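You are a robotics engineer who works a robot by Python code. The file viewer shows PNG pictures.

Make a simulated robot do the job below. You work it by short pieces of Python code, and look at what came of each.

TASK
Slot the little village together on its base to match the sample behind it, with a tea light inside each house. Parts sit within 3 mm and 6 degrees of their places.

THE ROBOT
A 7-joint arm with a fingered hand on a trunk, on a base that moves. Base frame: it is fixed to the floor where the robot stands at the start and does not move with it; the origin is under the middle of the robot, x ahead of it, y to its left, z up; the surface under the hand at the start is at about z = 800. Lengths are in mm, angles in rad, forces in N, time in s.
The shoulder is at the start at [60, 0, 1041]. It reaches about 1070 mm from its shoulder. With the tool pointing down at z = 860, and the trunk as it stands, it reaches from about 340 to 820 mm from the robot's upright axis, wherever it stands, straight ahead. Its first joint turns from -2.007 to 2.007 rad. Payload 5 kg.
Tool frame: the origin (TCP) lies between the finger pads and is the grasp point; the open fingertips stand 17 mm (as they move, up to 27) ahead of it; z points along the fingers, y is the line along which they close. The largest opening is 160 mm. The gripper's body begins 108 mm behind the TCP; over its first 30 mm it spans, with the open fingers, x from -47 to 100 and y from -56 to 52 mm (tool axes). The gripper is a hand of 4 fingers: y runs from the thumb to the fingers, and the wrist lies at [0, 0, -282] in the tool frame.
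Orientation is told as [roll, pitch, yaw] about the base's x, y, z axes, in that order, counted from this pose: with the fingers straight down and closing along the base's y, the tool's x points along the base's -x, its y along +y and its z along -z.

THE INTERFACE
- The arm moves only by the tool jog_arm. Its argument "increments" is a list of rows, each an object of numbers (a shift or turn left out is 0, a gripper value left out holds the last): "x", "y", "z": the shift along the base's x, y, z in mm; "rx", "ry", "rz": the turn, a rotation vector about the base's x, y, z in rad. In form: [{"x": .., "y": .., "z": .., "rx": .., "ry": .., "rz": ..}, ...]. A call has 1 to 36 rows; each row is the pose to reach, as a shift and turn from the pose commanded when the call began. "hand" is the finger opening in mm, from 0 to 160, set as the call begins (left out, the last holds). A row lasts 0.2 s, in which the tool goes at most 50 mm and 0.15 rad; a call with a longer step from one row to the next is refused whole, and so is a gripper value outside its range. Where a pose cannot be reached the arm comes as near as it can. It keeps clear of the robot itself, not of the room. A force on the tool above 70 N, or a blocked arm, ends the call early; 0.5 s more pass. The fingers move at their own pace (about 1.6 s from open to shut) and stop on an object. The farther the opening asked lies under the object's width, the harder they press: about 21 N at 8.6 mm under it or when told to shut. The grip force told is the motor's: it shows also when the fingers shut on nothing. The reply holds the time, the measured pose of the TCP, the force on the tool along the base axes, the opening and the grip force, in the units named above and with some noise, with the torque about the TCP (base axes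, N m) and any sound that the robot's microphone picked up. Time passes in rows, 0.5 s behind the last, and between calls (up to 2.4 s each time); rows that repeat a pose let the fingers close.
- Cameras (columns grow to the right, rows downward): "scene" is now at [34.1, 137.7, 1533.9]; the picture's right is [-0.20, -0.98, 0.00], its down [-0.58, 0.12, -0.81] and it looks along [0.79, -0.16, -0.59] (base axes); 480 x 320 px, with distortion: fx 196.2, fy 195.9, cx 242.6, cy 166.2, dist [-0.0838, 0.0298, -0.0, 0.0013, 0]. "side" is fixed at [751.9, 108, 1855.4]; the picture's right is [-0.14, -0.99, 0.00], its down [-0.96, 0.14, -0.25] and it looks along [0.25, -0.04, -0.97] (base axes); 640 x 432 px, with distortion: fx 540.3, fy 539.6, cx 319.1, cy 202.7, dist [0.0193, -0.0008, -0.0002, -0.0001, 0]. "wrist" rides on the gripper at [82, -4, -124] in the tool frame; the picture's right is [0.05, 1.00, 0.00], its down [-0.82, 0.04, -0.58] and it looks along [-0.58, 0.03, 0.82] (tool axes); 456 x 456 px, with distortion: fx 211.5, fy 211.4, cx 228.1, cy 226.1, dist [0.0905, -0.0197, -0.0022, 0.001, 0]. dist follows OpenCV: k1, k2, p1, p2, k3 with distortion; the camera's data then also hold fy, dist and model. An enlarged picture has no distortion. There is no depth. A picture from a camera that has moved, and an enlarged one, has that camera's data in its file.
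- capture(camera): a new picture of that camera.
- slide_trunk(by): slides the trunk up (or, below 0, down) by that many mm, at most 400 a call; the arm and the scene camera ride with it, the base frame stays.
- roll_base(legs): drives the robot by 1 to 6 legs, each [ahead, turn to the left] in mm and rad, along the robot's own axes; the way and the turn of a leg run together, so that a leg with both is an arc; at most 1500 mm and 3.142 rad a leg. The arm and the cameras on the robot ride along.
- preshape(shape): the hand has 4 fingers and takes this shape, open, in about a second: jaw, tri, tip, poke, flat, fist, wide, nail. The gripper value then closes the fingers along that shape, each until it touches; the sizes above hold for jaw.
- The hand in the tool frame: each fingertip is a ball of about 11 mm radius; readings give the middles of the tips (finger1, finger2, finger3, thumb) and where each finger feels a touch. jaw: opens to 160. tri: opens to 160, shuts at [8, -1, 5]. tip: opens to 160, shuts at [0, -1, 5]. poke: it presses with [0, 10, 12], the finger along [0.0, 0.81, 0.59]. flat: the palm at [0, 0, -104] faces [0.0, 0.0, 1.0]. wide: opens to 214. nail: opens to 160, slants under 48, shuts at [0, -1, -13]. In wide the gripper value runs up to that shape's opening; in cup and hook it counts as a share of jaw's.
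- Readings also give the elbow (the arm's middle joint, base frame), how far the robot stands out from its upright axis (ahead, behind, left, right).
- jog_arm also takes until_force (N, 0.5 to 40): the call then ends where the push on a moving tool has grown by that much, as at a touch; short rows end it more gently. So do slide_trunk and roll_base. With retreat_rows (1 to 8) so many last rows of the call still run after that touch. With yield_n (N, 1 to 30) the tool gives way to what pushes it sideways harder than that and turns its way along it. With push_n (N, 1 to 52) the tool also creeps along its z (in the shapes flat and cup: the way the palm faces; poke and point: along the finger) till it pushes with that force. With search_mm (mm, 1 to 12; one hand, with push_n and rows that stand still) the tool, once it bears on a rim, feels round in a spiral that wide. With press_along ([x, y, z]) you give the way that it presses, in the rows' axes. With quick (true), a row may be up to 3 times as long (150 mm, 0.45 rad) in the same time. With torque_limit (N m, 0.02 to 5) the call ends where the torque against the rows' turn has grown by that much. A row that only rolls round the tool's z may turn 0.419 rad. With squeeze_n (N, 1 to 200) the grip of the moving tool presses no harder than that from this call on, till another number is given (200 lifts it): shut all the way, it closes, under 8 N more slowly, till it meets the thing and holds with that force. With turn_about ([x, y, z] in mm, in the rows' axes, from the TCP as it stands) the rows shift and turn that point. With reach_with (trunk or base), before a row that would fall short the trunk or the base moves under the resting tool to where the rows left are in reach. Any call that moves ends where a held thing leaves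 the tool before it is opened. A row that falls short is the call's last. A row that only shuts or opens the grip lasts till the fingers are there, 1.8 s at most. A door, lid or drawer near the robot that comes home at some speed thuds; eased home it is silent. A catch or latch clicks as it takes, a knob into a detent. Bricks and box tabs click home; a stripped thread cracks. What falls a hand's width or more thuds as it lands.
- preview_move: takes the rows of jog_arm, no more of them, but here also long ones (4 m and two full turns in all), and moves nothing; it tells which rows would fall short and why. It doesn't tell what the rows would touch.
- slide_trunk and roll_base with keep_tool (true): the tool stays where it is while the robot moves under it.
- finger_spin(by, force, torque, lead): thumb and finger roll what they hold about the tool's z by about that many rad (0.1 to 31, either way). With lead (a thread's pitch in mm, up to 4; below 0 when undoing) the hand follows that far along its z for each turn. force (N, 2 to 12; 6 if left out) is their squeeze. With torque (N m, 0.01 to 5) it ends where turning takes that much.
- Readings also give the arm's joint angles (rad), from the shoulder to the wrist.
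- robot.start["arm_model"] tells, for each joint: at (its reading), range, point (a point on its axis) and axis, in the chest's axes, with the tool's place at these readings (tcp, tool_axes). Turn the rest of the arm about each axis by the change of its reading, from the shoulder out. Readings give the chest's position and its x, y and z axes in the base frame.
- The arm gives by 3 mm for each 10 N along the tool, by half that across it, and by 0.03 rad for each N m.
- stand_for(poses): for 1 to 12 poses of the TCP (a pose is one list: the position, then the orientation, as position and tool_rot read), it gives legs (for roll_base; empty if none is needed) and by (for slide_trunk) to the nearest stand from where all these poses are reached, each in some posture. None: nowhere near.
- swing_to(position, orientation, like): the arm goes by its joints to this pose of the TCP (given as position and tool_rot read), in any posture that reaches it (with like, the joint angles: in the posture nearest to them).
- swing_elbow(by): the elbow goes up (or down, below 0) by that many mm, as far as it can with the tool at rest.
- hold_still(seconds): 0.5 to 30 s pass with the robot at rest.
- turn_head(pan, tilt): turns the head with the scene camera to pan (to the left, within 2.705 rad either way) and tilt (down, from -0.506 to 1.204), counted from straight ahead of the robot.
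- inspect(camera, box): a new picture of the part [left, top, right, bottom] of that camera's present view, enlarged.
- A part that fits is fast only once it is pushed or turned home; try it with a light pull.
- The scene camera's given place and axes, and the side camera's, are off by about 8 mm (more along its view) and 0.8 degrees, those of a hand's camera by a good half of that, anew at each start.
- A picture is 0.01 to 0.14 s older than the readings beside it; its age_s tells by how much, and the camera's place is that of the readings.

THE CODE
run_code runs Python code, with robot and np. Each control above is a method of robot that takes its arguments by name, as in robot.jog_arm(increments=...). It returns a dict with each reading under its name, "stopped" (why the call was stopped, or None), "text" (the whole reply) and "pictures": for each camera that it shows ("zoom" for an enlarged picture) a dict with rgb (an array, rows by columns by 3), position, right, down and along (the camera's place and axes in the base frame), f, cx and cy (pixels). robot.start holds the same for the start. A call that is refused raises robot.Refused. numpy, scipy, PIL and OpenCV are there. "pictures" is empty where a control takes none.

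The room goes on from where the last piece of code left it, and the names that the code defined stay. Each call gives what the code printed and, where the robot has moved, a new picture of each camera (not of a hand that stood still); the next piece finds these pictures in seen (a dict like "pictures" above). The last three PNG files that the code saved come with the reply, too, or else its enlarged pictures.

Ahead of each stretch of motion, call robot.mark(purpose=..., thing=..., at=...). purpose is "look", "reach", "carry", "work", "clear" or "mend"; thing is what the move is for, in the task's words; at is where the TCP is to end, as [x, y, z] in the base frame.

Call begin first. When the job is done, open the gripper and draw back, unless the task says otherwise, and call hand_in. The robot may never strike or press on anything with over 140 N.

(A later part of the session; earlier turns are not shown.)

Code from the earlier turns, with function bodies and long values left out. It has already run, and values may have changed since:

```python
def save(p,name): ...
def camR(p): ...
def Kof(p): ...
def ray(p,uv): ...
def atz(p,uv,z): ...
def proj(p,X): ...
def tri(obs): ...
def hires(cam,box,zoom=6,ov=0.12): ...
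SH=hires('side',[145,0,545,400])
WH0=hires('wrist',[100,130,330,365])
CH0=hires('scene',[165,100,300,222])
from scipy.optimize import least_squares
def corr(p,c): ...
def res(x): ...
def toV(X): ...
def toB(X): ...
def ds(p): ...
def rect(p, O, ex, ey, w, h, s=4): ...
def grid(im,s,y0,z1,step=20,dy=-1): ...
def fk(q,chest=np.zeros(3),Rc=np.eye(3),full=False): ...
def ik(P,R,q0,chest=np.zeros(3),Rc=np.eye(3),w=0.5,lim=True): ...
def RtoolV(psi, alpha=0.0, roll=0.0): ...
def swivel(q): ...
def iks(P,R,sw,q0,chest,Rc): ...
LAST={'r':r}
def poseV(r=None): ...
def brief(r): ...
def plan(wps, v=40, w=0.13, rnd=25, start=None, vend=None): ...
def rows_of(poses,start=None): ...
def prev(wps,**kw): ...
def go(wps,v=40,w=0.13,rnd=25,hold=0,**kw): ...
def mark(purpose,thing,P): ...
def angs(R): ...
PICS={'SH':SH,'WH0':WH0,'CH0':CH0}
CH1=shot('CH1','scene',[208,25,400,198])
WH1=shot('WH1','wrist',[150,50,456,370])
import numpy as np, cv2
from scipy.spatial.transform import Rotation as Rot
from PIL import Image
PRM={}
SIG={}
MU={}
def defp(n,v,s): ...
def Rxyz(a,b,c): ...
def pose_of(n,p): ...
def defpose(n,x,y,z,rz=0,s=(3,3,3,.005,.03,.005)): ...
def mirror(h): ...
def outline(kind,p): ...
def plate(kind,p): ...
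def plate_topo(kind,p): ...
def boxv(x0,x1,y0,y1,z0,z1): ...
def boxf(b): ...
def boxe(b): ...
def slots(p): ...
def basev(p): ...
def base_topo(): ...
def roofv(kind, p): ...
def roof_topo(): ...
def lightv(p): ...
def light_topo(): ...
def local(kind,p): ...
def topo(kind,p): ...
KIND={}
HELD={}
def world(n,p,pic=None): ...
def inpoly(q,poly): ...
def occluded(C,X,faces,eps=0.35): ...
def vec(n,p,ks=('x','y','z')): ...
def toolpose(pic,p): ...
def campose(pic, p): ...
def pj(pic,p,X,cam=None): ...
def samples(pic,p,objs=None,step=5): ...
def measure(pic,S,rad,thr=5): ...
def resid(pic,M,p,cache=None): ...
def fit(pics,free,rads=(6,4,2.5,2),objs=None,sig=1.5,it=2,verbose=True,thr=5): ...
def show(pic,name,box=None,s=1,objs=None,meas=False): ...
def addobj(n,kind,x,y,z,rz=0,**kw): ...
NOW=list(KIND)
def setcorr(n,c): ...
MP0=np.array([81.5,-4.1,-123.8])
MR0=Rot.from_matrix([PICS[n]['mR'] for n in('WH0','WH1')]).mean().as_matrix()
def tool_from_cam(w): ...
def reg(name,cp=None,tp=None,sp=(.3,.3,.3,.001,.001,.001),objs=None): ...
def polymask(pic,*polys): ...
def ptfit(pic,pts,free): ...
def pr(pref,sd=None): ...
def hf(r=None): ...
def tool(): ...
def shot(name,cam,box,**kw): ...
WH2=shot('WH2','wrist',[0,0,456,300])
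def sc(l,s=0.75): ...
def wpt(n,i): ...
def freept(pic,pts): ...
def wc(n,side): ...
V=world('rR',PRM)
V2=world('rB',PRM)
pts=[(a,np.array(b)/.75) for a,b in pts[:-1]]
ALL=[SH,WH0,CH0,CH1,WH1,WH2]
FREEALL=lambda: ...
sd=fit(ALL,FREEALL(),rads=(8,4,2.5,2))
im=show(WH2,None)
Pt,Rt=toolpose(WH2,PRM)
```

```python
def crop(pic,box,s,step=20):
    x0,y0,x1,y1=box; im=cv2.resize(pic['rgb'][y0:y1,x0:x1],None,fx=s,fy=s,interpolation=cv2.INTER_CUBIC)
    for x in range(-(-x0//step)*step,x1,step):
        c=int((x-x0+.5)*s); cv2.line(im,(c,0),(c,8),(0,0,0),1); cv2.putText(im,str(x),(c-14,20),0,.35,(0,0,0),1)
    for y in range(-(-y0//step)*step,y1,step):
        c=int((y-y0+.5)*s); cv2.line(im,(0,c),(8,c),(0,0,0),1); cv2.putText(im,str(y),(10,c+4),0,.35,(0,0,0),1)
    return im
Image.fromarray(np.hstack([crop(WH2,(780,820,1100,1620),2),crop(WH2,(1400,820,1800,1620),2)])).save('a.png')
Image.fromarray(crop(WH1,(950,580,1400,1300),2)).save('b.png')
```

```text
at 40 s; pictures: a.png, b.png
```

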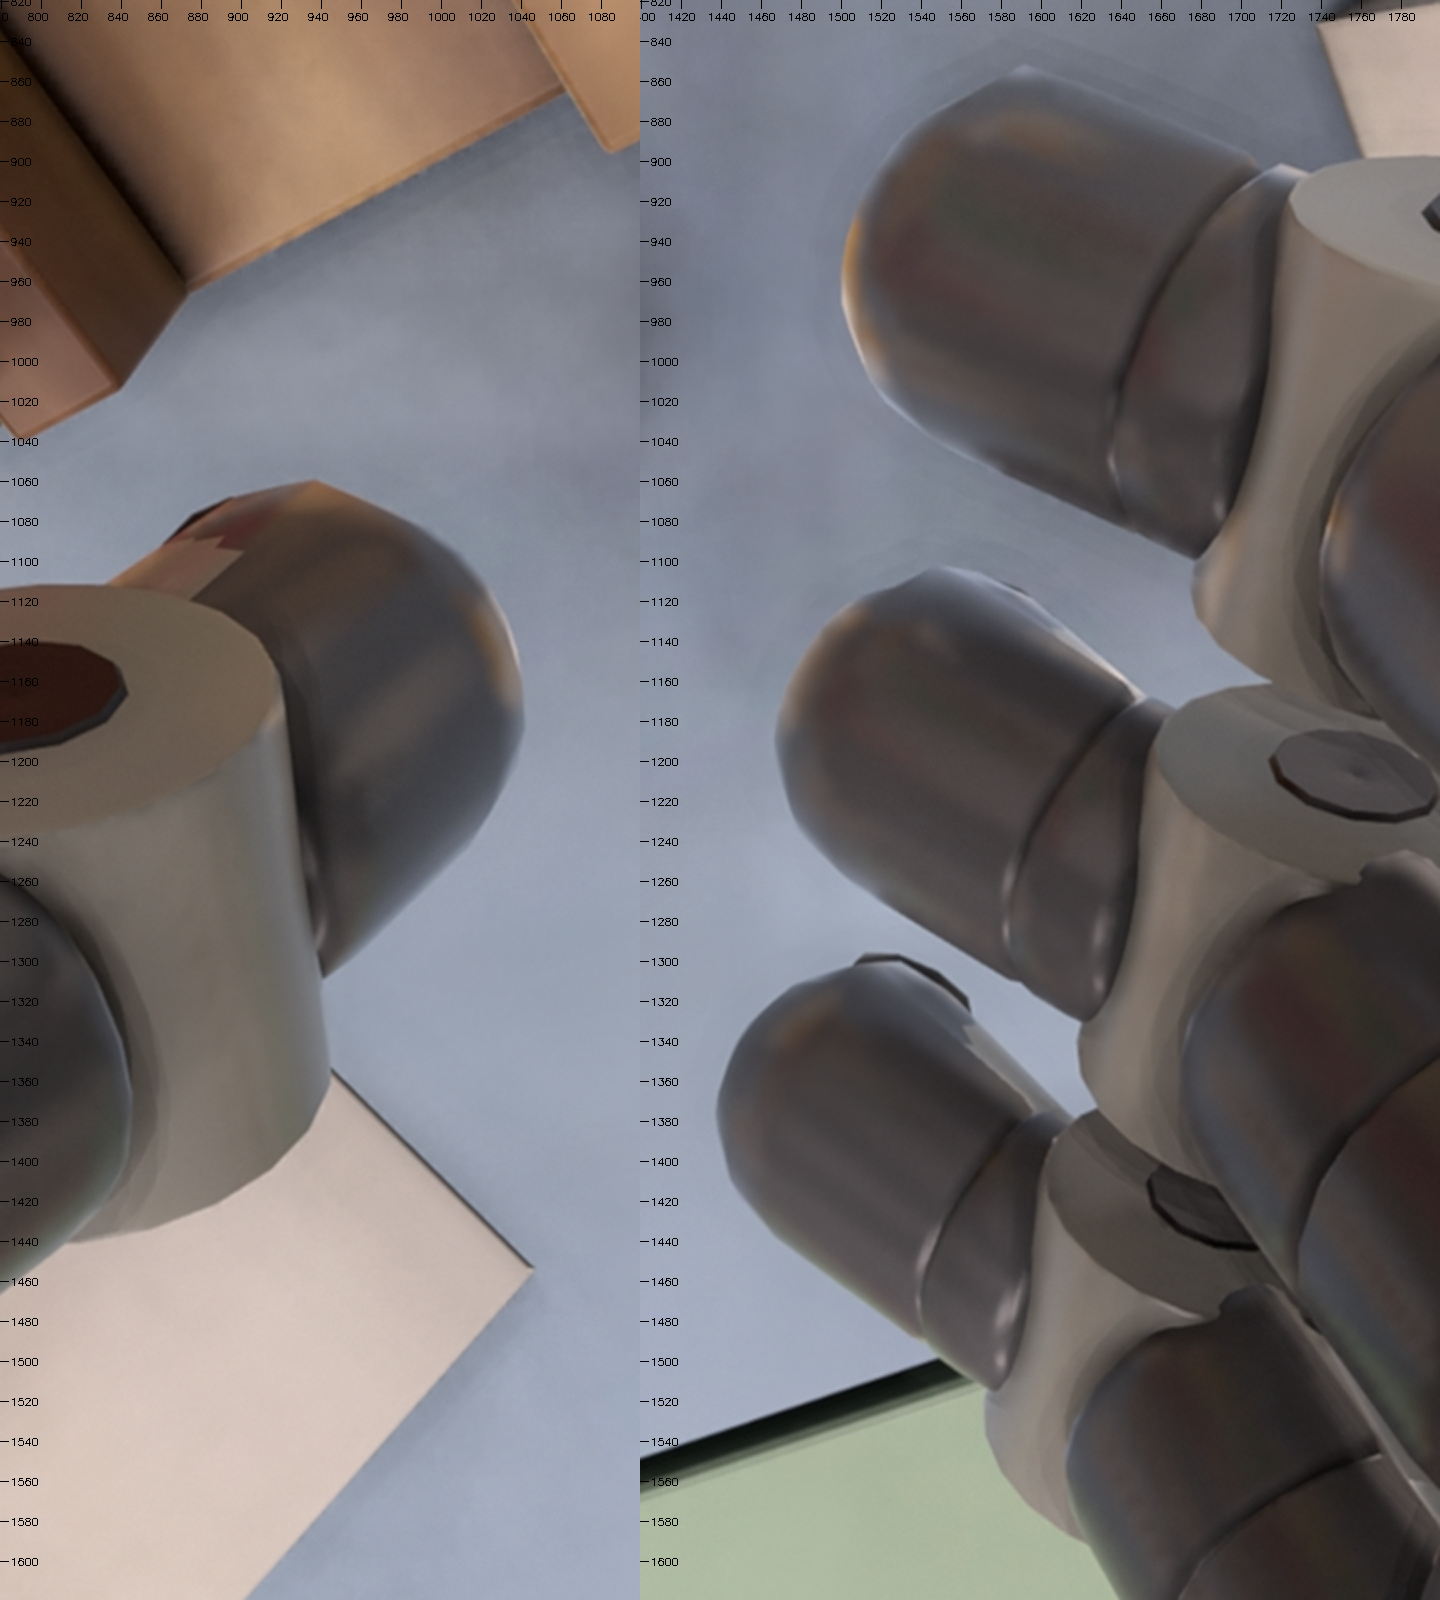

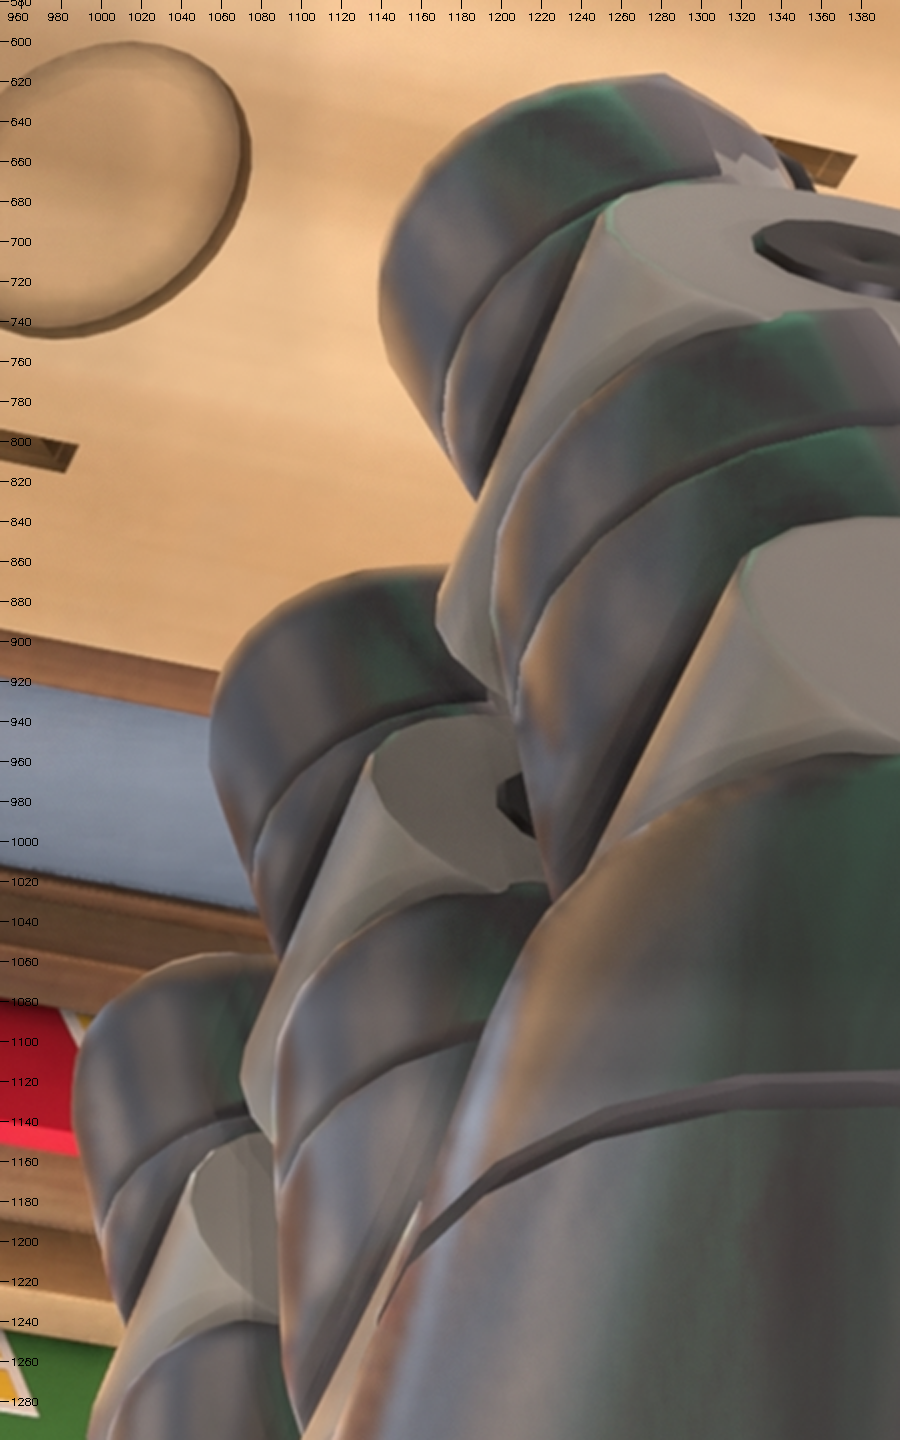

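```python
def cvt(l,x0,y0,px0=0): return np.array([(x0+(a-px0)/2-.25,y0+b/2-.25) for a,b in l])
TIPOBS=[(WH2,(30,36.6,6),cvt([(1022,68),(940,112),(880,175),(845,250),(843,300),(870,380),(930,440)],1400,820,640)),
(WH2,(0,36.6,6),cvt([(945,567),(870,595),(810,650),(776,740),(790,810),(840,875)],1400,820,640)),
(WH2,(-30,36.6,6),cvt([(860,962),(790,990),(735,1050),(716,1110),(728,1180),(775,1240)],1400,820,640)),
(WH2,(0,-39,4.3),cvt([(316,481),(420,525),(480,575),(515,640),(524,720),(505,785),(475,840)],780,820)),
(WH1,(30,90.2,6),cvt([(570,80),(480,125),(410,200),(380,290),(390,360)],950,580)),
(WH1,(0,90.2,6),cvt([(430,567),(350,572),(270,610),(215,690),(211,760)],950,580)),
(WH1,(-30,90.2,6),cvt([(220,953),(150,970),(90,1020),(73,1100)],950,580))]
def toolray(pic,uv,p=None):
    p=p or PRM; dP,dR=pose_of('mount',p); f=pic['f']*(1+p['f.wrist']); uv=np.array(uv,float).reshape(-1,2)
    v=np.c_[(uv-[pic['cx']+p['pp.wristx']*f,pic['cy']+p['pp.wristy']*f])/f,np.ones(len(uv))]@(dR@MR0.T).T
    return MP0+dP,v/np.linalg.norm(v,axis=1,keepdims=True)
def tipres(x):
    p=dict(PRM); p['mount.x'],p['mount.y'],p['mount.z']=x[:3]; o=[]
    for i,(pic,c,uv) in enumerate(TIPOBS):
        C,v=toolray(pic,uv,p); o.append(np.linalg.norm(np.cross(np.array(c)-C,v),axis=1)-x[3+(i==3)])
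    return np.concatenate(o)
s=least_squares(tipres,[0,5,0,10,10]); print(s.x,s.fun.round(1))
s=least_squares(lambda x:tipres(np.r_[x,11,11]),[0,5,0]); print(s.x,s.fun.round(1))
s=least_squares(lambda x:tipres(np.r_[0.3,x[:2],x[2],x[3]]),[5,0,10,10]); print(s.x,s.fun.round(1))
```

```text
[-1.    6.37 -4.23 10.58 12.74] [ 0.4 -0.2 -0.3  0.  -0.  -0.1 -0.2  0.2 -0.3 -0.4 -0.2 -0.2 -0.2  0.  -0.3 -0.2  0.1  0.3  0.3  0.3 -0.3 -0.1 -0.  -0.  -0.1  0.2  0.3  0.  -0.1 -0.   0.
 -0.1  0.   0.3  0.2  0.1 -0.2  0.1  0.5  0.2]
[-0.31  5.27 -5.51] [ 0.5  0.1  0.1  0.4  0.4  0.  -0.3 -0.1 -0.3 -0.1  0.3  0.2  0.  -0.5 -0.4  0.1  0.6  0.8  0.7  2.1  0.8  0.6  0.5  0.4  0.4  1.   0.2 -0.  -0.2 -0.2 -0.2
 -0.5 -0.3  0.1  0.1  0.  -0.8 -0.3  0.3  0.2]
[ 5.79 -6.06 10.64 12.17] [ 1.1  0.4  0.1  0.2  0.1 -0.3 -0.6  0.5 -0.  -0.2  0.  -0.1 -0.2 -0.1 -0.3 -0.   0.4  0.6  0.6  1.2  0.1 -0.1 -0.3 -0.4 -0.5 -0.   0.8  0.1 -0.4 -0.7 -0.7
  0.2  0.1  0.  -0.2 -0.5 -0.4 -0.2  0.  -0.3]
at 40 s; pictures: none, as the robot has not moved
```

```python
for k_,m,s_ in (('x',-.7,.7),('y',6.1,.5),('z',-4.6,.5)): MU['mount.'+k_]=m;SIG['mount.'+k_]=s_
for tp in('tp35.2','tp39.8'):
    for k_,v in zip(('x','y','z','rx','ry','rz'),(.8,.8,.8,.0015,.0015,.0015)): SIG[tp+'.'+k_]=v
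SIG['tp0.0.z']=.8
def shiftall(dz):
    for n in NOW+['side','scene','scene0']:
        PRM[n+'.z']+=dz
        if n in NOW: MU[n+'.z']+=dz
    PRM['mount.z']-=dz
shiftall(8.3)
for n in NOW:
    if n!='static':
        for k_ in 'xyz': MU[n+'.'+k_]=PRM[n+'.'+k_];SIG[n+'.'+k_]=8
PRM['static.z']=6;MU['static.z']=6
sd=fit(ALL,FREEALL(),rads=(3,2.5,2))
pr(['mount.','tp0.0.','tp35.2.',WH2['tp']+'.','side.','scene.','f.','pp.','base.','b.','th','sw','cw','l.','l3.','r.'],sd)
for n in('WH0','WH1','WH2'):
    pc=PICS[n];P,R=toolpose(pc,PRM);P2,R2=poseV(pc['reading']);print(n,'fit',P,angs(R),'cam',pc['tP'],'reading',P2,angs(R2))
```

```text
fit: SH n=2380 med=0.17 WH0 n=2221 med=0.18 CH0 n=901 med=0.14 CH1 n=1654 med=0.16 WH1 n=1454 med=0.16 WH2 n=860 med=0.21
mount. x=-0.09(0.51) y=6.47(0.41) z=-4.63(0.48) rx=0.51(0.05) ry=-0.22(0.05) rz=0.09(0.09)
tp0.0. x=0.15(0.79) y=0.03(0.82) z=0.62(0.52) rx=0.02(0.05) ry=-0.02(0.05) rz=-0.13(0.06)
tp35.2. x=-0.58(0.68) y=0.16(0.65) z=0.49(0.46) rx=-0.02(0.05) ry=0.03(0.05) rz=-0.03(0.06)
tp39.8. x=0.73(0.69) y=-0.13(0.67) z=-1.03(0.51) rx=0.01(0.06) ry=0.03(0.07) rz=0.02(0.06)
side. x=0.05(1.25) y=3.02(1.19) z=4.26(2.27) rx=0.07(0.06) ry=0.25(0.06) rz=-0.13(0.08)
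scene. x=1.53(1.58) y=1.97(1.30) z=-6.46(1.49) rx=0.04(0.05) ry=0.27(0.07) rz=0.53(0.08)
f. side=0.05(1.75) scene=0.33(1.72) wrist=-1.21(0.87)
pp. sidex=0.05(0.47) sidey=0.17(0.47) scenex=-0.07(0.49) sceney=-0.16(0.49) wristx=0.00(0.37) wristy=-0.15(0.44)
base. x=409.11(0.69) y=892.23(0.75) z=819.88(0.82) rx=0.00(0.02) ry=-0.00(0.02) rz=0.06(0.08)
b. W=60.52(0.13) L=186.42(0.35) sw=4.30(0.05) sl=26.83(0.16) hx=-0.01(0.07) yB=135.99(0.27) yR=25.17(0.12) yG=-136.01(0.27) tx=-22.20(0.11) ty=-59.43(0.27) r=19.28(0.05)
th =3.95(0.03)
sw =4.66(0.03)
cw =2.01(0.02)
l. r=18.02(0.04) h=16.11(0.17)
l3. x=658.53(0.61) y=639.66(0.59) z=799.38(0.84) rx=0.00 ry=0.00 rz=0.00
r. t=3.00(0.50) cx=6.91(0.03) cy=6.89(0.03)
WH0 fit [ 334.6   487.29 1080.14] [53.43 -0.1  -0.03] cam [ 334.45  487.27 1079.52] reading [ 333.92  487.89 1079.1 ] [53.52 -0.06 -0.06]
WH1 fit [ 403.36  615.78 1000.48] [8.88 0.04 0.05] cam [ 403.94  615.62 1000.  ] reading [ 403.45  614.97 1000.3 ] [ 8.94 -0.    0.06]
WH2 fit [662.56 642.24 858.66] [-119.79    0.      0.04] cam [661.84 642.37 859.69] reading [659.42 641.11 859.4 ] [-119.69    0.11    0.23]
at 40 s; pictures: none, as the robot has not moved
```

```python
def atx(pic,uv,x):
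    C,v=toolray(pic,uv); return C+v[0]*(x-C[0])/v[0,0]
for hw in(11,12.5,14):
    print(hw,atx(WH2,np.array((1380,698))/.75,30+hw),atx(WH2,np.array((1318,905))/.75,hw))
for nm,pic,uv,x in [('f dist 52',WH2,np.array((1380,698))/.75,42.5),('f mid 52',WH2,np.array((1645,857))/.75,43),('t dist 52',WH2,np.array((590,876))/.75,14.5),('t mid 52',WH2,np.array((270,1027))/.75,16),
  ('f dist 160',WH1,(1383,709),42.5),('f mid 160',WH1,(1521,917),43),('f dist rim',WH2,np.array((1468,716))/.75,41.5),('f mid rim',WH2,np.array((1793,905))/.75,42),('t dist rim',WH2,np.array((490,885))/.75,13.5),('t mid rim',WH2,np.array((108,1090))/.75,15)]:
    print(nm,atx(pic,uv,x))
r=robot.inspect(camera='scene',box=[310,40,410,140]); save(r['pictures']['zoom'],'a.png')
r=robot.inspect(camera='wrist',box=[0,130,228,400]); zt=r['pictures']['zoom']; save(zt,'b.png')
r=robot.inspect(camera='side',box=[400,130,560,270]); save(r['pictures']['zoom'],'c.png')
```

```text
11 [ 41.    55.05 -10.44] [ 11.    54.55 -12.14]
12.5 [ 42.5   53.1  -14.82] [ 12.5   53.44 -14.62]
14 [ 44.    51.14 -19.2 ] [ 14.    52.33 -17.1 ]
f dist 52 [ 42.5   53.1  -14.82]
f mid 52 [ 43.    63.17 -54.12]
t dist 52 [ 14.5  -46.22 -19.56]
t mid 52 [ 16.   -66.68 -54.29]
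f dist 160 [ 42.5   84.59 -20.69]
f mid 160 [ 43.    71.11 -58.31]
f dist rim [ 41.5   63.57 -16.67]
f mid rim [ 42.    73.23 -59.58]
t dist rim [ 13.5  -58.85 -21.41]
t mid rim [ 15.   -76.83 -63.14]
at 40 s; pictures: a.png, b.png, c.png
```

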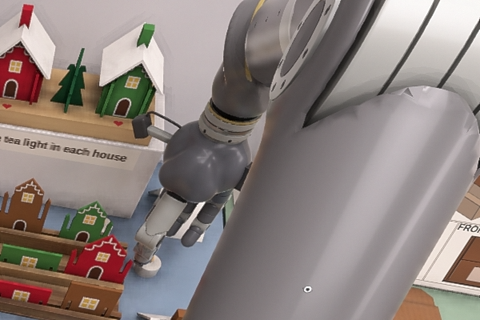

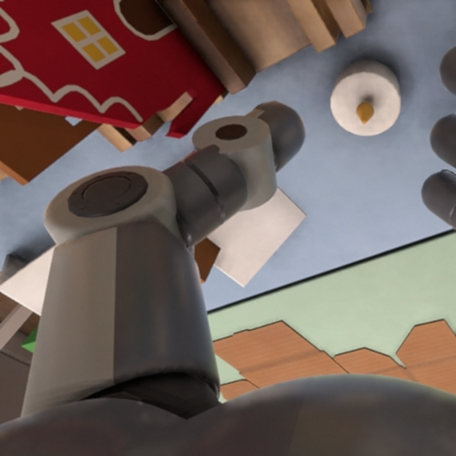

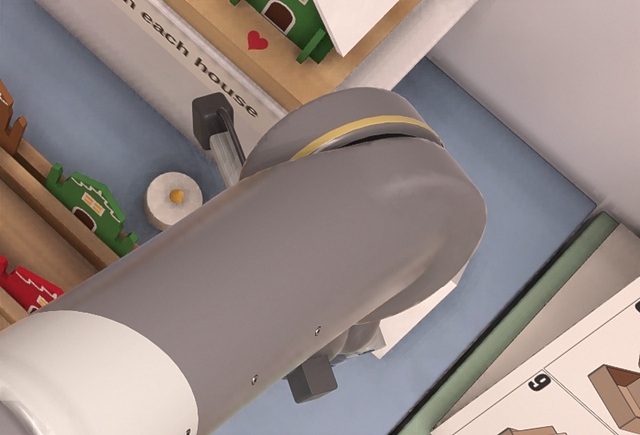

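```python
SH2=shot('SH2','side',[420,150,540,280]); CH2=shot('CH2','scene',[320,40,400,135])
def drawtool(pic,pts,im,s=1,col=(255,0,0)):
    Pt,Rt=toolpose(pic,PRM)
    for X in pts:
        q=pj(pic,PRM,(Pt+Rt@np.array(X,float))[None])[0]*s; cv2.circle(im,(int(q[0]),int(q[1])),3,col,-1)
    return im
CH1['wcam']={k_:WH1[k_] for k_ in('position','right','down','along')}; reg('CH1')
CH0['wcam']={k_:WH0[k_] for k_ in('position','right','down','along')}; reg('CH0',cp='scene0')
ax=[(0,0,-z) for z in range(0,301,50)]; ax2=[(x,0,-150) for x in(-100,-75,-50,50,75,100)]
ims=[]
for pc,s_ in((SH2,1.5),(CH2,2),(CH1,1)):
    im=cv2.resize(pc['rgb'],None,fx=s_,fy=s_,interpolation=cv2.INTER_CUBIC); drawtool(pc,ax,im,s_); drawtool(pc,ax2,im,s_,(0,255,0)); ims.append(im)
Image.fromarray(ims[0]).save('a.png');Image.fromarray(ims[1]).save('b.png');Image.fromarray(cv2.resize(ims[2][250:850,700:],None,fx=2,fy=2)).save('c.png')
```

```text
at 40 s; pictures: a.png, b.png, c.png
```

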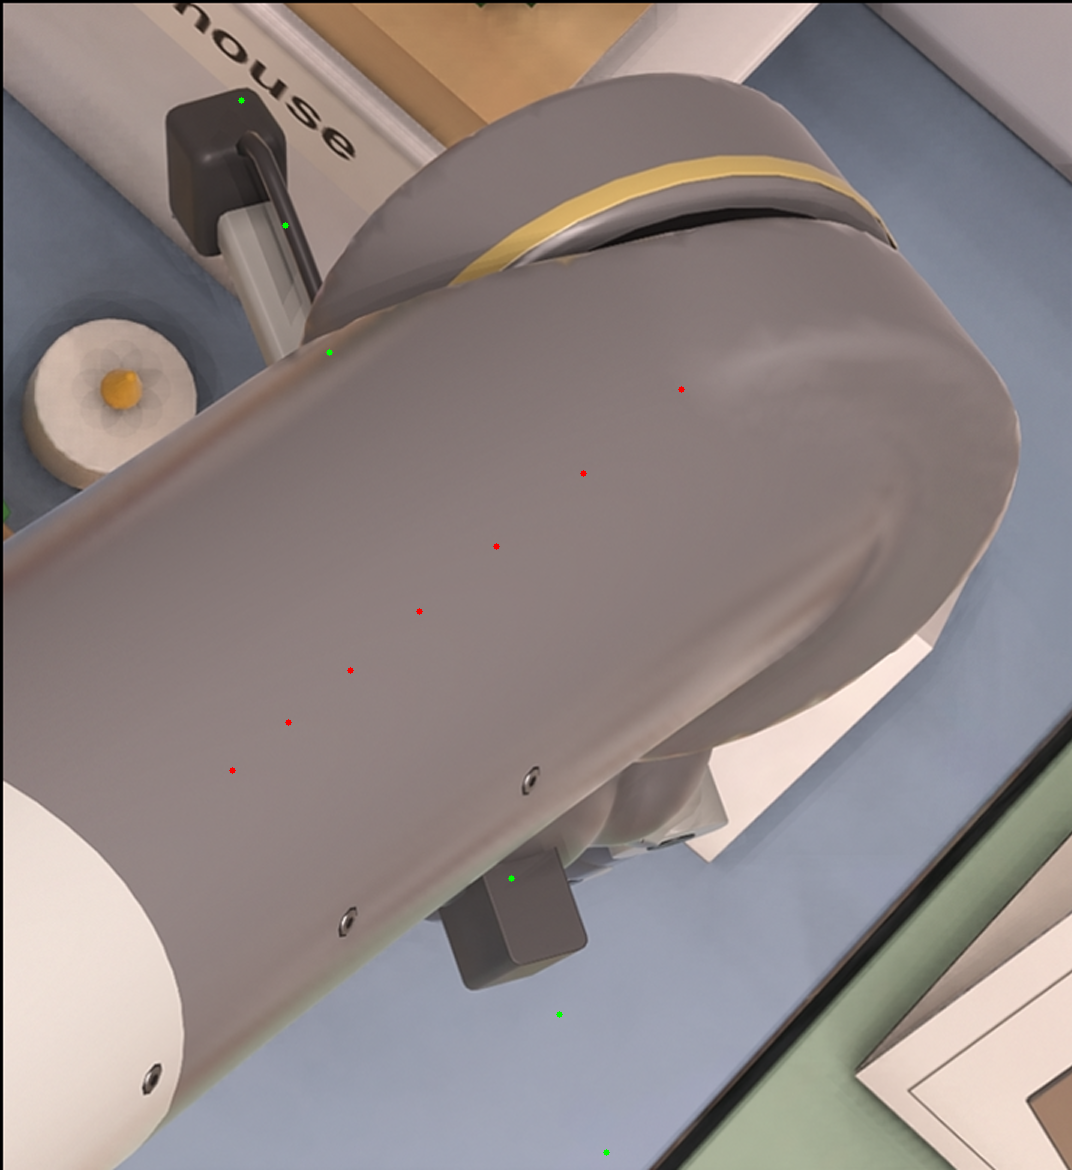

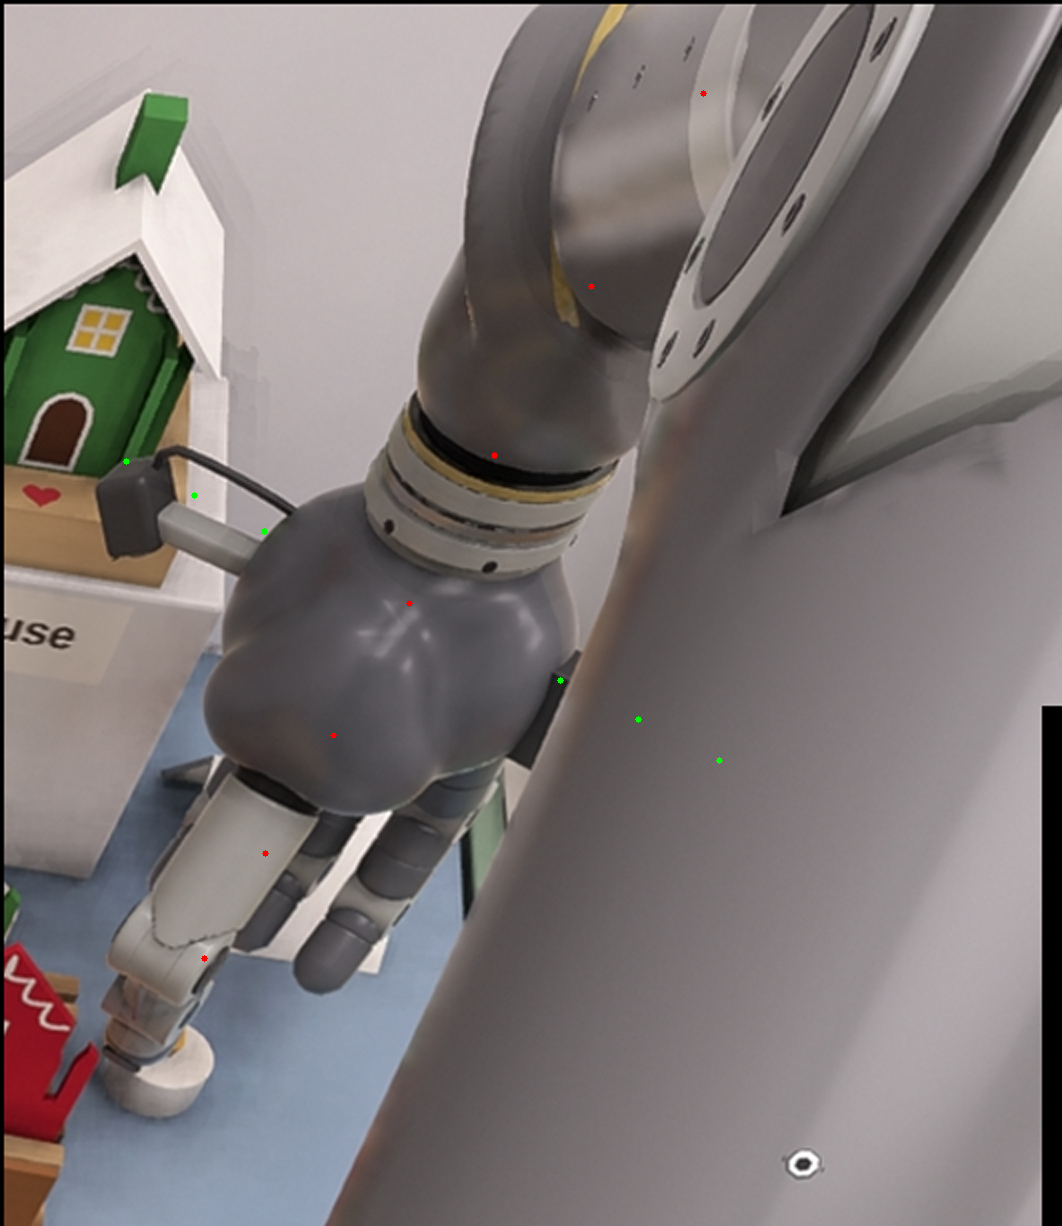

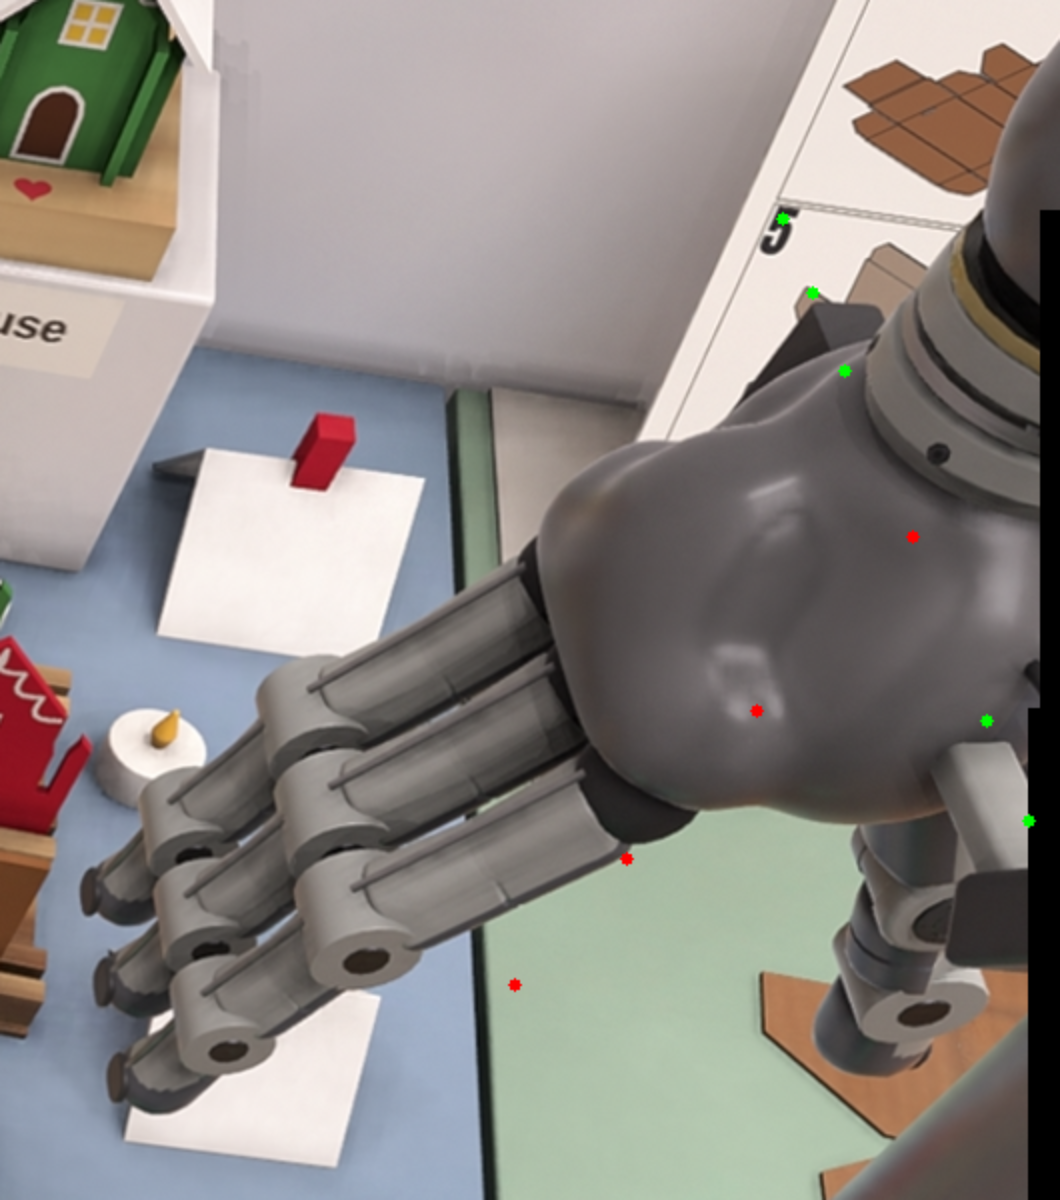

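```python
lib2=r'''
def finger_chain(tip,base=(38.,-110.),L=(61.3,40.5,26.5),cp=.62):
    def ch(a):
        an=np.cumsum([a[0],-a[1],-a[1]*cp]); return np.array(base)+np.vstack([[0,0],np.cumsum(np.c_[np.sin(an),np.cos(an)]*np.array(L)[:,None],0)])
    s=least_squares(lambda a:ch(a)[-1]-tip,[.4,.6],bounds=([-1,0],[2,2])); return ch(s.x)
THUMB={52:[(-38,-110),(-66.7,-54.3),(-46.2,-19.6),(-39,4.3)],4:[(-38,-110),(-50,-49),(-24,-18.5),(-15,4.3)],160:[(-38,-110),(-84,-66),(-88,-21),(-92.5,4.3)]}
def thumb_chain(w):
    ks=sorted(THUMB); A=np.array([THUMB[k] for k in ks],float)
    return np.array([[np.interp(w,ks,A[:,i,j]) for j in(0,1)] for i in range(4)])
SPARE=[(38,-110),(76,-62),(104,-33),(124,-16)]
_hc={}
def hand_spheres(w,shape='jaw'):
    key=(round(w,1),shape)
    if key in _hc: return _hc[key]
    S=[];N=[]
    def cap(a,b,r0,r1,nm):
        a,b=np.array(a,float),np.array(b,float); n=int(np.linalg.norm(b-a)/4)+2
        for t in np.linspace(0,1,n): S.append(np.r_[a+(b-a)*t,r0+(r1-r0)*t]); N.append(nm)
    def fing(x,c,rs,hw,nm):
        for i in range(3): cap((x,*c[i]),(x,*c[i+1]),rs[i],rs[i+1],nm+'.%d'%i)
        for i in(1,2):
            for a in np.arange(0,6.28,.52):
                for sx in(-1,1): S.append((x+sx*(hw-2),c[i][0]+(rs[i]-2)*np.cos(a),c[i][1]+(rs[i]-2)*np.sin(a),2)); N.append(nm+'.j%d'%i)
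    fc=finger_chain(np.array([11+w/2,6.]))
    for x in(30,0,-30): fing(x,fc if (shape=='jaw' or x==0) else np.array(SPARE,float),(14,12.5,11.3,11),12.5,'f%+d'%x)
    fing(0,thumb_chain(w),(16,14.5,13.3,13),14.5,'th')
    cap((-30,36,-118),(30,36,-118),20,20,'palm');cap((0,-36,-118),(0,-36,-125),21,21,'palm')
    for x in(-12,12):
        for y in(-14,14): cap((x,y,-135),(x,y,-140),38,38,'palm')
    cap((0,0,-170),(0,0,-215),36,38,'neck');cap((0,0,-225),(0,0,-282),42,50,'wrist')
    cap((45,2,-138),(85,2,-135),8,8,'cam');cap((90,2,-133),(93,2,-139),16,16,'cam');cap((-52,0,-138),(-52,0,-160),15,15,'box')
    _hc[key]=(np.array(S),np.array(N)); return _hc[key]
def sd_box(X,b):
    b=np.array(b,float).reshape(3,2); d=np.abs(X-b.mean(1))-(b[:,1]-b[:,0])/2
    return np.linalg.norm(np.maximum(d,0),axis=1)+np.minimum(d.max(1),0)
def sd_poly(q,poly):
    a=poly[None];e=np.roll(poly,-1,0)[None]-a;w=q[:,None]-a; t=np.clip((w*e).sum(2)/((e*e).sum(2)+1e-12),0,1)
    d=np.linalg.norm(w-t[...,None]*e,axis=2).min(1); return np.where(inpoly(q,poly),-d,d)
def sd_ext(d2,d1): return np.hypot(np.maximum(d2,0),np.maximum(d1,0))+np.minimum(np.maximum(d2,d1),0)
def sd_obj(n,X):
    P,R=pose_of(n,PRM); x=(X-P)@R; k=KIND[n]
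    if k=='base': return np.minimum(sd_box(x,(-61,61,-187,187,-20,0)),sd_box(x,(-73,73,-199,199,-20,-8)))
    if k=='light': return np.minimum(sd_ext(np.hypot(x[:,0],x[:,1])-18,abs(x[:,2]-8)-8),sd_ext(np.hypot(x[:,0],x[:,1])-4,abs(x[:,2]-24)-9))
    if k[0]=='r':
        V=roofv(k,PRM); return np.minimum(sd_ext(sd_poly(x[:,1:],V[:6,1:]),abs(x[:,0])-PRM[k+'.L']),sd_box(x,(-7,7,-7,7,-7,18)))
    return sd_ext(sd_poly(x[:,1:],outline(k,PRM)),abs(x[:,0])-2)
def clearance(P,R,w,shape='jaw',skip=(),extra=None,top=4,q=None):
    S,N=hand_spheres(w,shape); X=S[:,:3]@R.T+P; rr=S[:,3]; o=[]
    if extra is not None: X=np.vstack([X,extra[:,:3]]); rr=np.r_[rr,extra[:,3]]; N=np.r_[N,['extra']*len(extra)]
    D={n:sd_obj(n,X) for n in NOW if n!='static' and n not in skip and n not in HELD and np.linalg.norm(vec(n,PRM)[:2]-P[:2])<(400 if n=='base' else 230)}
    for n,b in ENV.items():
        if n not in skip: D[n]=sd_box(X,b)
    for n,d in D.items(): i=np.argmin(d-rr); o.append((round(float(d[i]-rr[i]),1),n,str(N[i])))
    return sorted(o)[:top]
def sweep(poses,w,shape='jaw',skip=(),held=None,top=4):
    best={}
    for i,(P,R) in enumerate(poses):
        ex=None
        if held:
            Ph,Rh=pose_of(held,PRM); V=local(KIND[held],PRM); E=topo(KIND[held],PRM)[1]
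            V=np.vstack([V]+[V[[a for a,b in E]]*(1-t)+V[[b for a,b in E]]*t for t in(.25,.5,.75)]); ex=np.c_[(V@Rh.T+Ph)@R.T+P,np.zeros(len(V))]
        for d,n,nm in clearance(P,R,w,shape,skip,ex,8):
            if n not in best or d<best[n][0]: best[n]=(d,n,nm,i)
    return sorted(best.values())[:top]
'''
open('lib2.py','w').write(lib2); exec(lib2)
def back(pic,uv,axis,val):
    C,R=campose(pic,PRM); f=pic['f']*(1+PRM['f.'+pic['cam']]); v=np.r_[(np.array(uv,float)-[pic['cx']+PRM['pp.'+pic['cam']+'x']*f,pic['cy']+PRM['pp.'+pic['cam']+'y']*f])/f,1]@R
    return C+v*(val-C[axis])/v[axis] if axis is not None else (C,v/np.linalg.norm(v))
def tri2(*obs):
    A=np.zeros((3,3));b=np.zeros(3);L=[back(p_,uv,None,0) for p_,uv in obs]
    for C,v in L: M=np.eye(3)-np.outer(v,v);A+=M;b+=M@C
    X=np.linalg.solve(A,b); return X,np.array([np.linalg.norm(np.cross(X-C,v)) for C,v in L])
print('ped foot R',tri2((SH,ds((1537,956))),(CH1,(741,534)),(WH1,(399,1423))))
print('ped top FR',tri2((SH,ds((1624,868))),(CH1,(805,402))),'ped top FL',tri2((SH,ds((861,190))),(CH1,(265,316))))
print('sbase FR',tri2((SH,ds((1600,803))),(CH1,(785,365))),'sbase FL',tri2((SH,ds((878,160))),(CH1,(277,285))))
print('sroof G',tri2((SH,ds((1590,588))),(CH1,(764,217))),'sroof R',tri2((SH,ds((1249,270))),(CH1,(521,172))),'sroof B',tri2((SH,ds((1032,35))),(CH1,(361,123))))
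print('S G back',tri2((SH,ds((1766,413))),(CH1,(786,147))),'S R back',tri2((SH,ds((1409,120))),(CH1,(541,113))))
print('table FL',tri2((SH,ds((38,953))),(CH1,(45,873))))
print('rail3 R',tri2((SH,ds((1394,1069))),(WH2,np.array((935,608))/.75)),'rack FR',back(SH,ds((1122,1350)),2,799.4))
print('room corner',[back(CH1,uv,0,x) for uv in((252,20),(249,330)) for x in(920,935,950)])
print('table back',back(CH1,(900,437),2,799.4),back(CH1,(252,336),2,799.4))
Image.fromarray(np.hstack([crop(CH1,(0,700,200,1100),3),crop(CH1,(150,200,350,600),3)])).save('a.png')
Image.fromarray(crop(SH,(0,1000,500,2100),1,50)).save('b.png')
```

```text
ped foot R (array([763.6 , 666.25, 799.92]), array([0.4 , 0.85, 0.8 ]))
ped top FR (array([764.46, 666.8 , 925.42]), array([0.06, 0.06])) ped top FL (array([ 763.48, 1068.19,  926.02]), array([0.24, 0.24]))
sbase FR (array([767.05, 689.96, 949.26]), array([0.67, 0.67])) sbase FL (array([ 766.44, 1061.16,  950.95]), array([0.69, 0.69]))
sroof G (array([ 782.  ,  740.09, 1039.16]), array([0.15, 0.15])) sroof R (array([ 785.47,  900.77, 1044.15]), array([0.05, 0.05])) sroof B (array([ 791.6 , 1012.36, 1057.85]), array([0.08, 0.08]))
S G back (array([ 868.98,  733.99, 1041.94]), array([5.77, 5.77])) S R back (array([ 868.71,  899.  , 1041.69]), array([2.39, 2.39]))
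table FL (array([ 319.04, 1113.12,  798.57]), array([0.27, 0.27]))
rail3 R (array([677.89, 676.06, 824.16]), array([0.34, 0.34])) rack FR [521.13 676.17 799.4 ]
room corner [array([ 920.  , 1119.34, 1051.97]), array([ 935.  , 1122.92, 1045.16]), array([ 950.  , 1126.5 , 1038.35]), array([ 920.  , 1117.89,  800.57]), array([ 935.  , 1121.44,  789.87]), array([ 950.  , 1125.  ,  779.16])]
table back [918.76 537.23 799.4 ] [ 913.83 1113.49  799.4 ]
at 40 s; pictures: a.png, b.png
```

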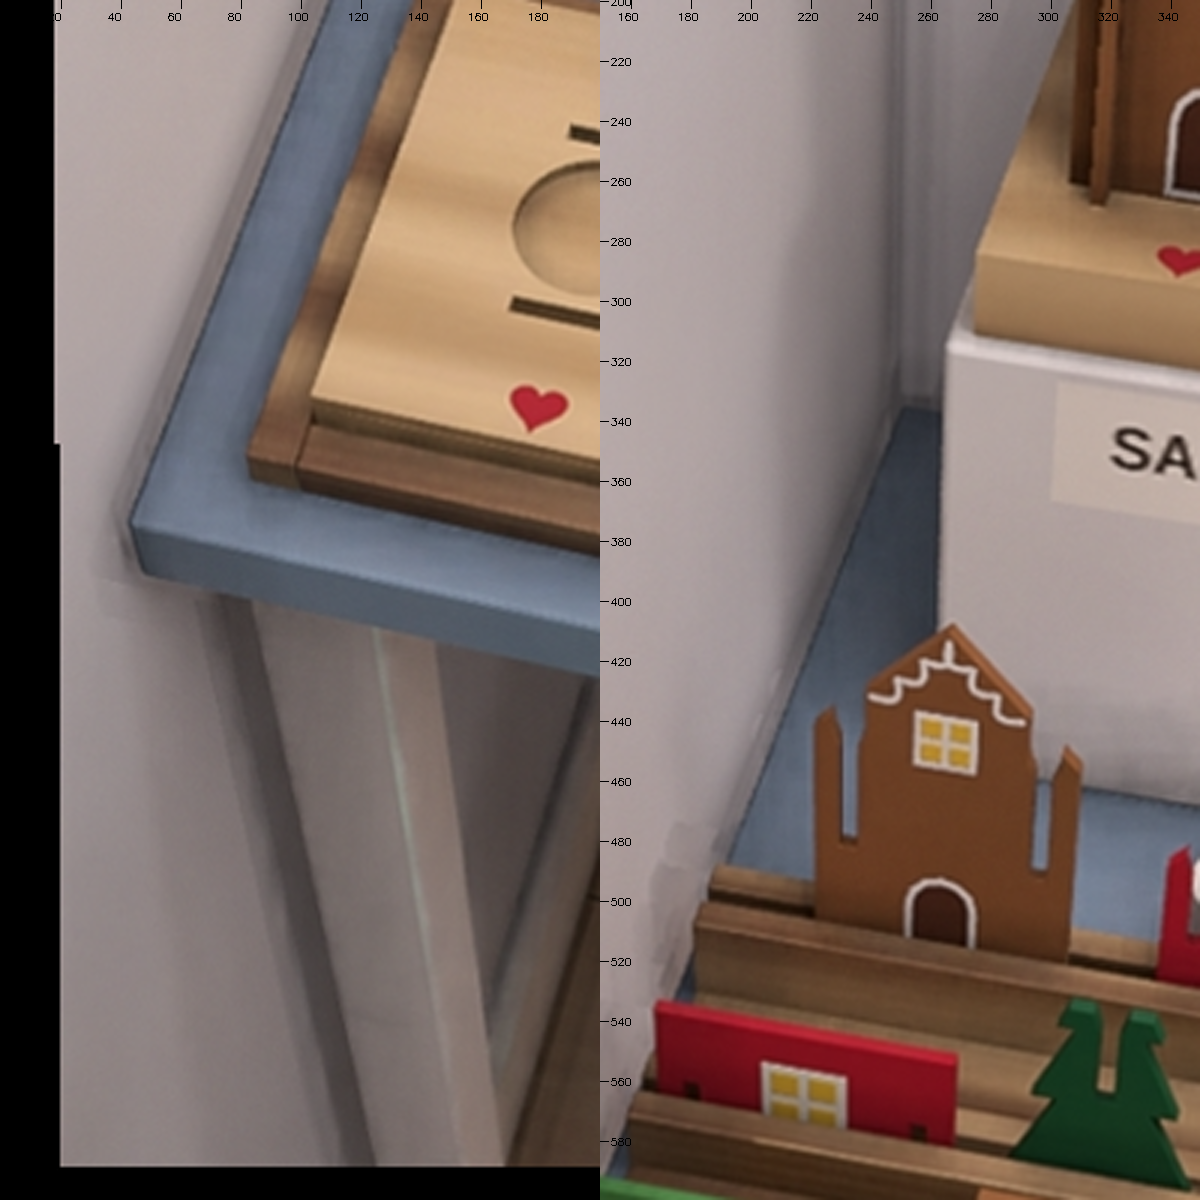

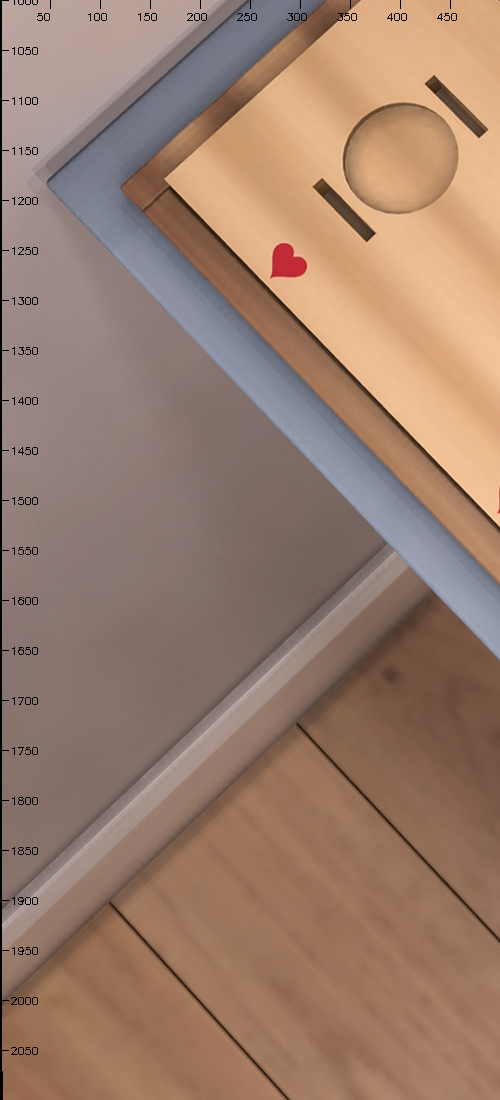

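```python
def line2(*obs):
    A=[];b=[]
    for p_,uv in obs:
        C,v=back(p_,uv,None,0); n=np.array([v[2],-v[1]]); n/=np.linalg.norm(n); A.append(n); b.append(n@C[1:])
    return np.linalg.lstsq(np.array(A),np.array(b),rcond=None)[0]
print('skirt top',line2((SH,(200,1721)),(WH0,(1102,421)),(WH1,(1200,270))),'foot',back(SH,(200,1812),2,0),back(WH1,(1125,250),2,0))
ENV={'wall':(-500,1500,1117,1300,0,2500),'table':(319,919,-100,1114,700,799.4),'ped':(763.5,930,666,1069,790,926),'sbase':(766,890,689,1062,920,951),'sG':(781,875,696,784,950,1060),'sR':(785,870,849,952,950,1062),'sB':(791,866,969,1056,950,1077),'sT':(780,832,790,845,950,1035),
'rackfloor':(521,679,676,1113,790,803.5),'rail1':(523,548,676,1113,790,820.5),'rail2':(589,614,676,1113,790,820.5),'rail3':(654.5,679,676,1113,790,825)}
L=vec('l3',PRM)
for psi in(-120,-112,-105,-98,-90):
    print(psi,sweep([(L+[0,0,18.5+h],RtoolV(psi)) for h in(0,10,20,40)],50,skip=('l3','table')),clearance(L+[0,0,18.5],RtoolV(psi),28,skip=('l3','table'),top=2))
S_=slots(PRM);Pb,Rb=pose_of('base',PRM)
def basept(x,y,z=0): Pb,Rb=pose_of('base',PRM); return Pb+Rb@np.array([x,y,z])
for psi in(-30,-15,0,15): print('place',psi,clearance(basept(0,PRM['b.yB'],17),RtoolV(psi),46,skip=('base','table'),top=3))
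```

```text
skirt top [1120.56   89.53] foot [ 108.65 1104.4     0.  ] [ 307.31 1103.55    0.  ]
-120 [(-4.7, 'gR2', 'th.1', 0), (5.3, 'rail2', 'th.2', 0), (7.1, 'rackfloor', 'th.2', 0), (20.7, 'rail3', 'th.2', 0)] [(-0.8, 'gR2', 'th.0'), (12.0, 'rackfloor', 'th.2')]
-112 [(0.8, 'gR2', 'th.j1', 0), (7.3, 'rail2', 'th.j2', 0), (11.3, 'rackfloor', 'th.2', 0), (21.7, 'rail3', 'f+30.2', 0)] [(0.7, 'gR2', 'th.j1'), (11.7, 'rail3', 'f+30.2')]
-105 [(9.1, 'gR2', 'th.j1', 0), (11.2, 'rail2', 'th.j2', 0), (15.4, 'rackfloor', 'th.2', 0), (16.7, 'rail3', 'f+30.2', 0)] [(7.0, 'rail3', 'f+30.2'), (8.8, 'rackfloor', 'f+30.2')]
-98 [(11.6, 'rail3', 'f+30.2', 0), (13.1, 'rackfloor', 'f+30.2', 0), (16.3, 'rail2', 'th.j2', 0), (17.0, 'gR2', 'th.j1', 0)] [(2.2, 'rail3', 'f+30.2'), (4.6, 'rackfloor', 'f+30.2')]
-90 [(5.8, 'rail3', 'f+30.2', 0), (7.7, 'rackfloor', 'f+30.2', 0), (18.1, 'l2', 'f+30.j2', 0), (22.5, 'rail2', 'th.j2', 0)] [(-3.2, 'rail3', 'f+30.2'), (0.4, 'rackfloor', 'f+30.2')]
place -30 [(4.0, 'wall', 'f+30.j1'), (54.0, 'rail1', 'f-30.j2'), (56.7, 'wG1', 'f-30.j2')]
place -15 [(6.5, 'wall', 'f+30.j1'), (62.7, 'rail1', 'f-30.j2'), (67.2, 'wG1', 'f-30.j2')]
place 0 [(14.6, 'wall', 'f+30.0'), (73.7, 'rail1', 'f-30.2'), (75.5, 'rackfloor', 'f-30.2')]
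place 15 [(6.5, 'wall', 'f-30.j1'), (83.4, 'rail1', 'f-30.2'), (84.8, 'rackfloor', 'f-30.2')]
at 40 s; pictures: none, as the robot has not moved
```

```python
def est():
    P,R=tool(); tp='tp%.1f'%LAST['r']['time_s']
    if tp+'.x' in PRM: dP,dR=pose_of(tp,PRM); P,R=P+dP,dR@R
    return P,R
LOG=[]
def go(wps,v=40,w=0.13,rnd=25,hold=0,start=None,**kw):
    st=start or est(); ps=plan(wps,v,w,rnd,st); ps+= [ps[-1]]*hold
    assert len(ps)<=36,len(ps)
    r=brief(robot.jog_arm(increments=rows_of(ps,st),**kw)); P,R=tool()
    print('   cam-TCP',P,angs(R),'err',P-ps[-1][0],np.degrees(Rot.from_matrix(R@ps[-1][1].T).as_rotvec())); LOG.append((st,ps[-1],(P,R),poseV())); return r
def prev(wps,**kw):
    st=est(); r=robot.preview_move(increments=rows_of(plan(wps,start=st,**kw),st)[:36]); print(r['text'].split('\nfingertips')[0])
def grip(w,n=3,**kw): return brief(robot.jog_arm(increments=[{}]*n,hand=w,**kw))
G=L+[0,0,18.6]
mark('reach','tea light',G)
r=go([(G+[0,0,25],RtoolV(-105)),(G,None)],v=14,w=.12,rnd=12,hand=50)
```

```text
t 41.3 V [656.2  638.27 818.1 ] ang [-105.08    0.06   -0.06] F(V) [-0.1  0.2 -0.7] T(V) [0.01 0.03 0.04] w 49.5 grip 0.2 stop None
   q [0.468, 0.738, 0.077, 1.463, -0.363, 1.105, -0.166] elbow [ 318.  684. 1301.] chest z 1040.6
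   fingertips: [[29.7, 34.7, 6.3], [0.3, 35.0, 5.8], [-29.5, 34.3, 5.5], [-0.1, -37.3, 3.8]] | joints allow a turn about the tool's z of: [4.712, -3.142]
   cam-TCP [655.13 638.98 818.72] [-105.13   -0.05    0.1 ] err [-3.39 -0.67  0.74] [ 0.08  0.08 -0.13]
at 41 s; pictures: scene, wrist, side
```

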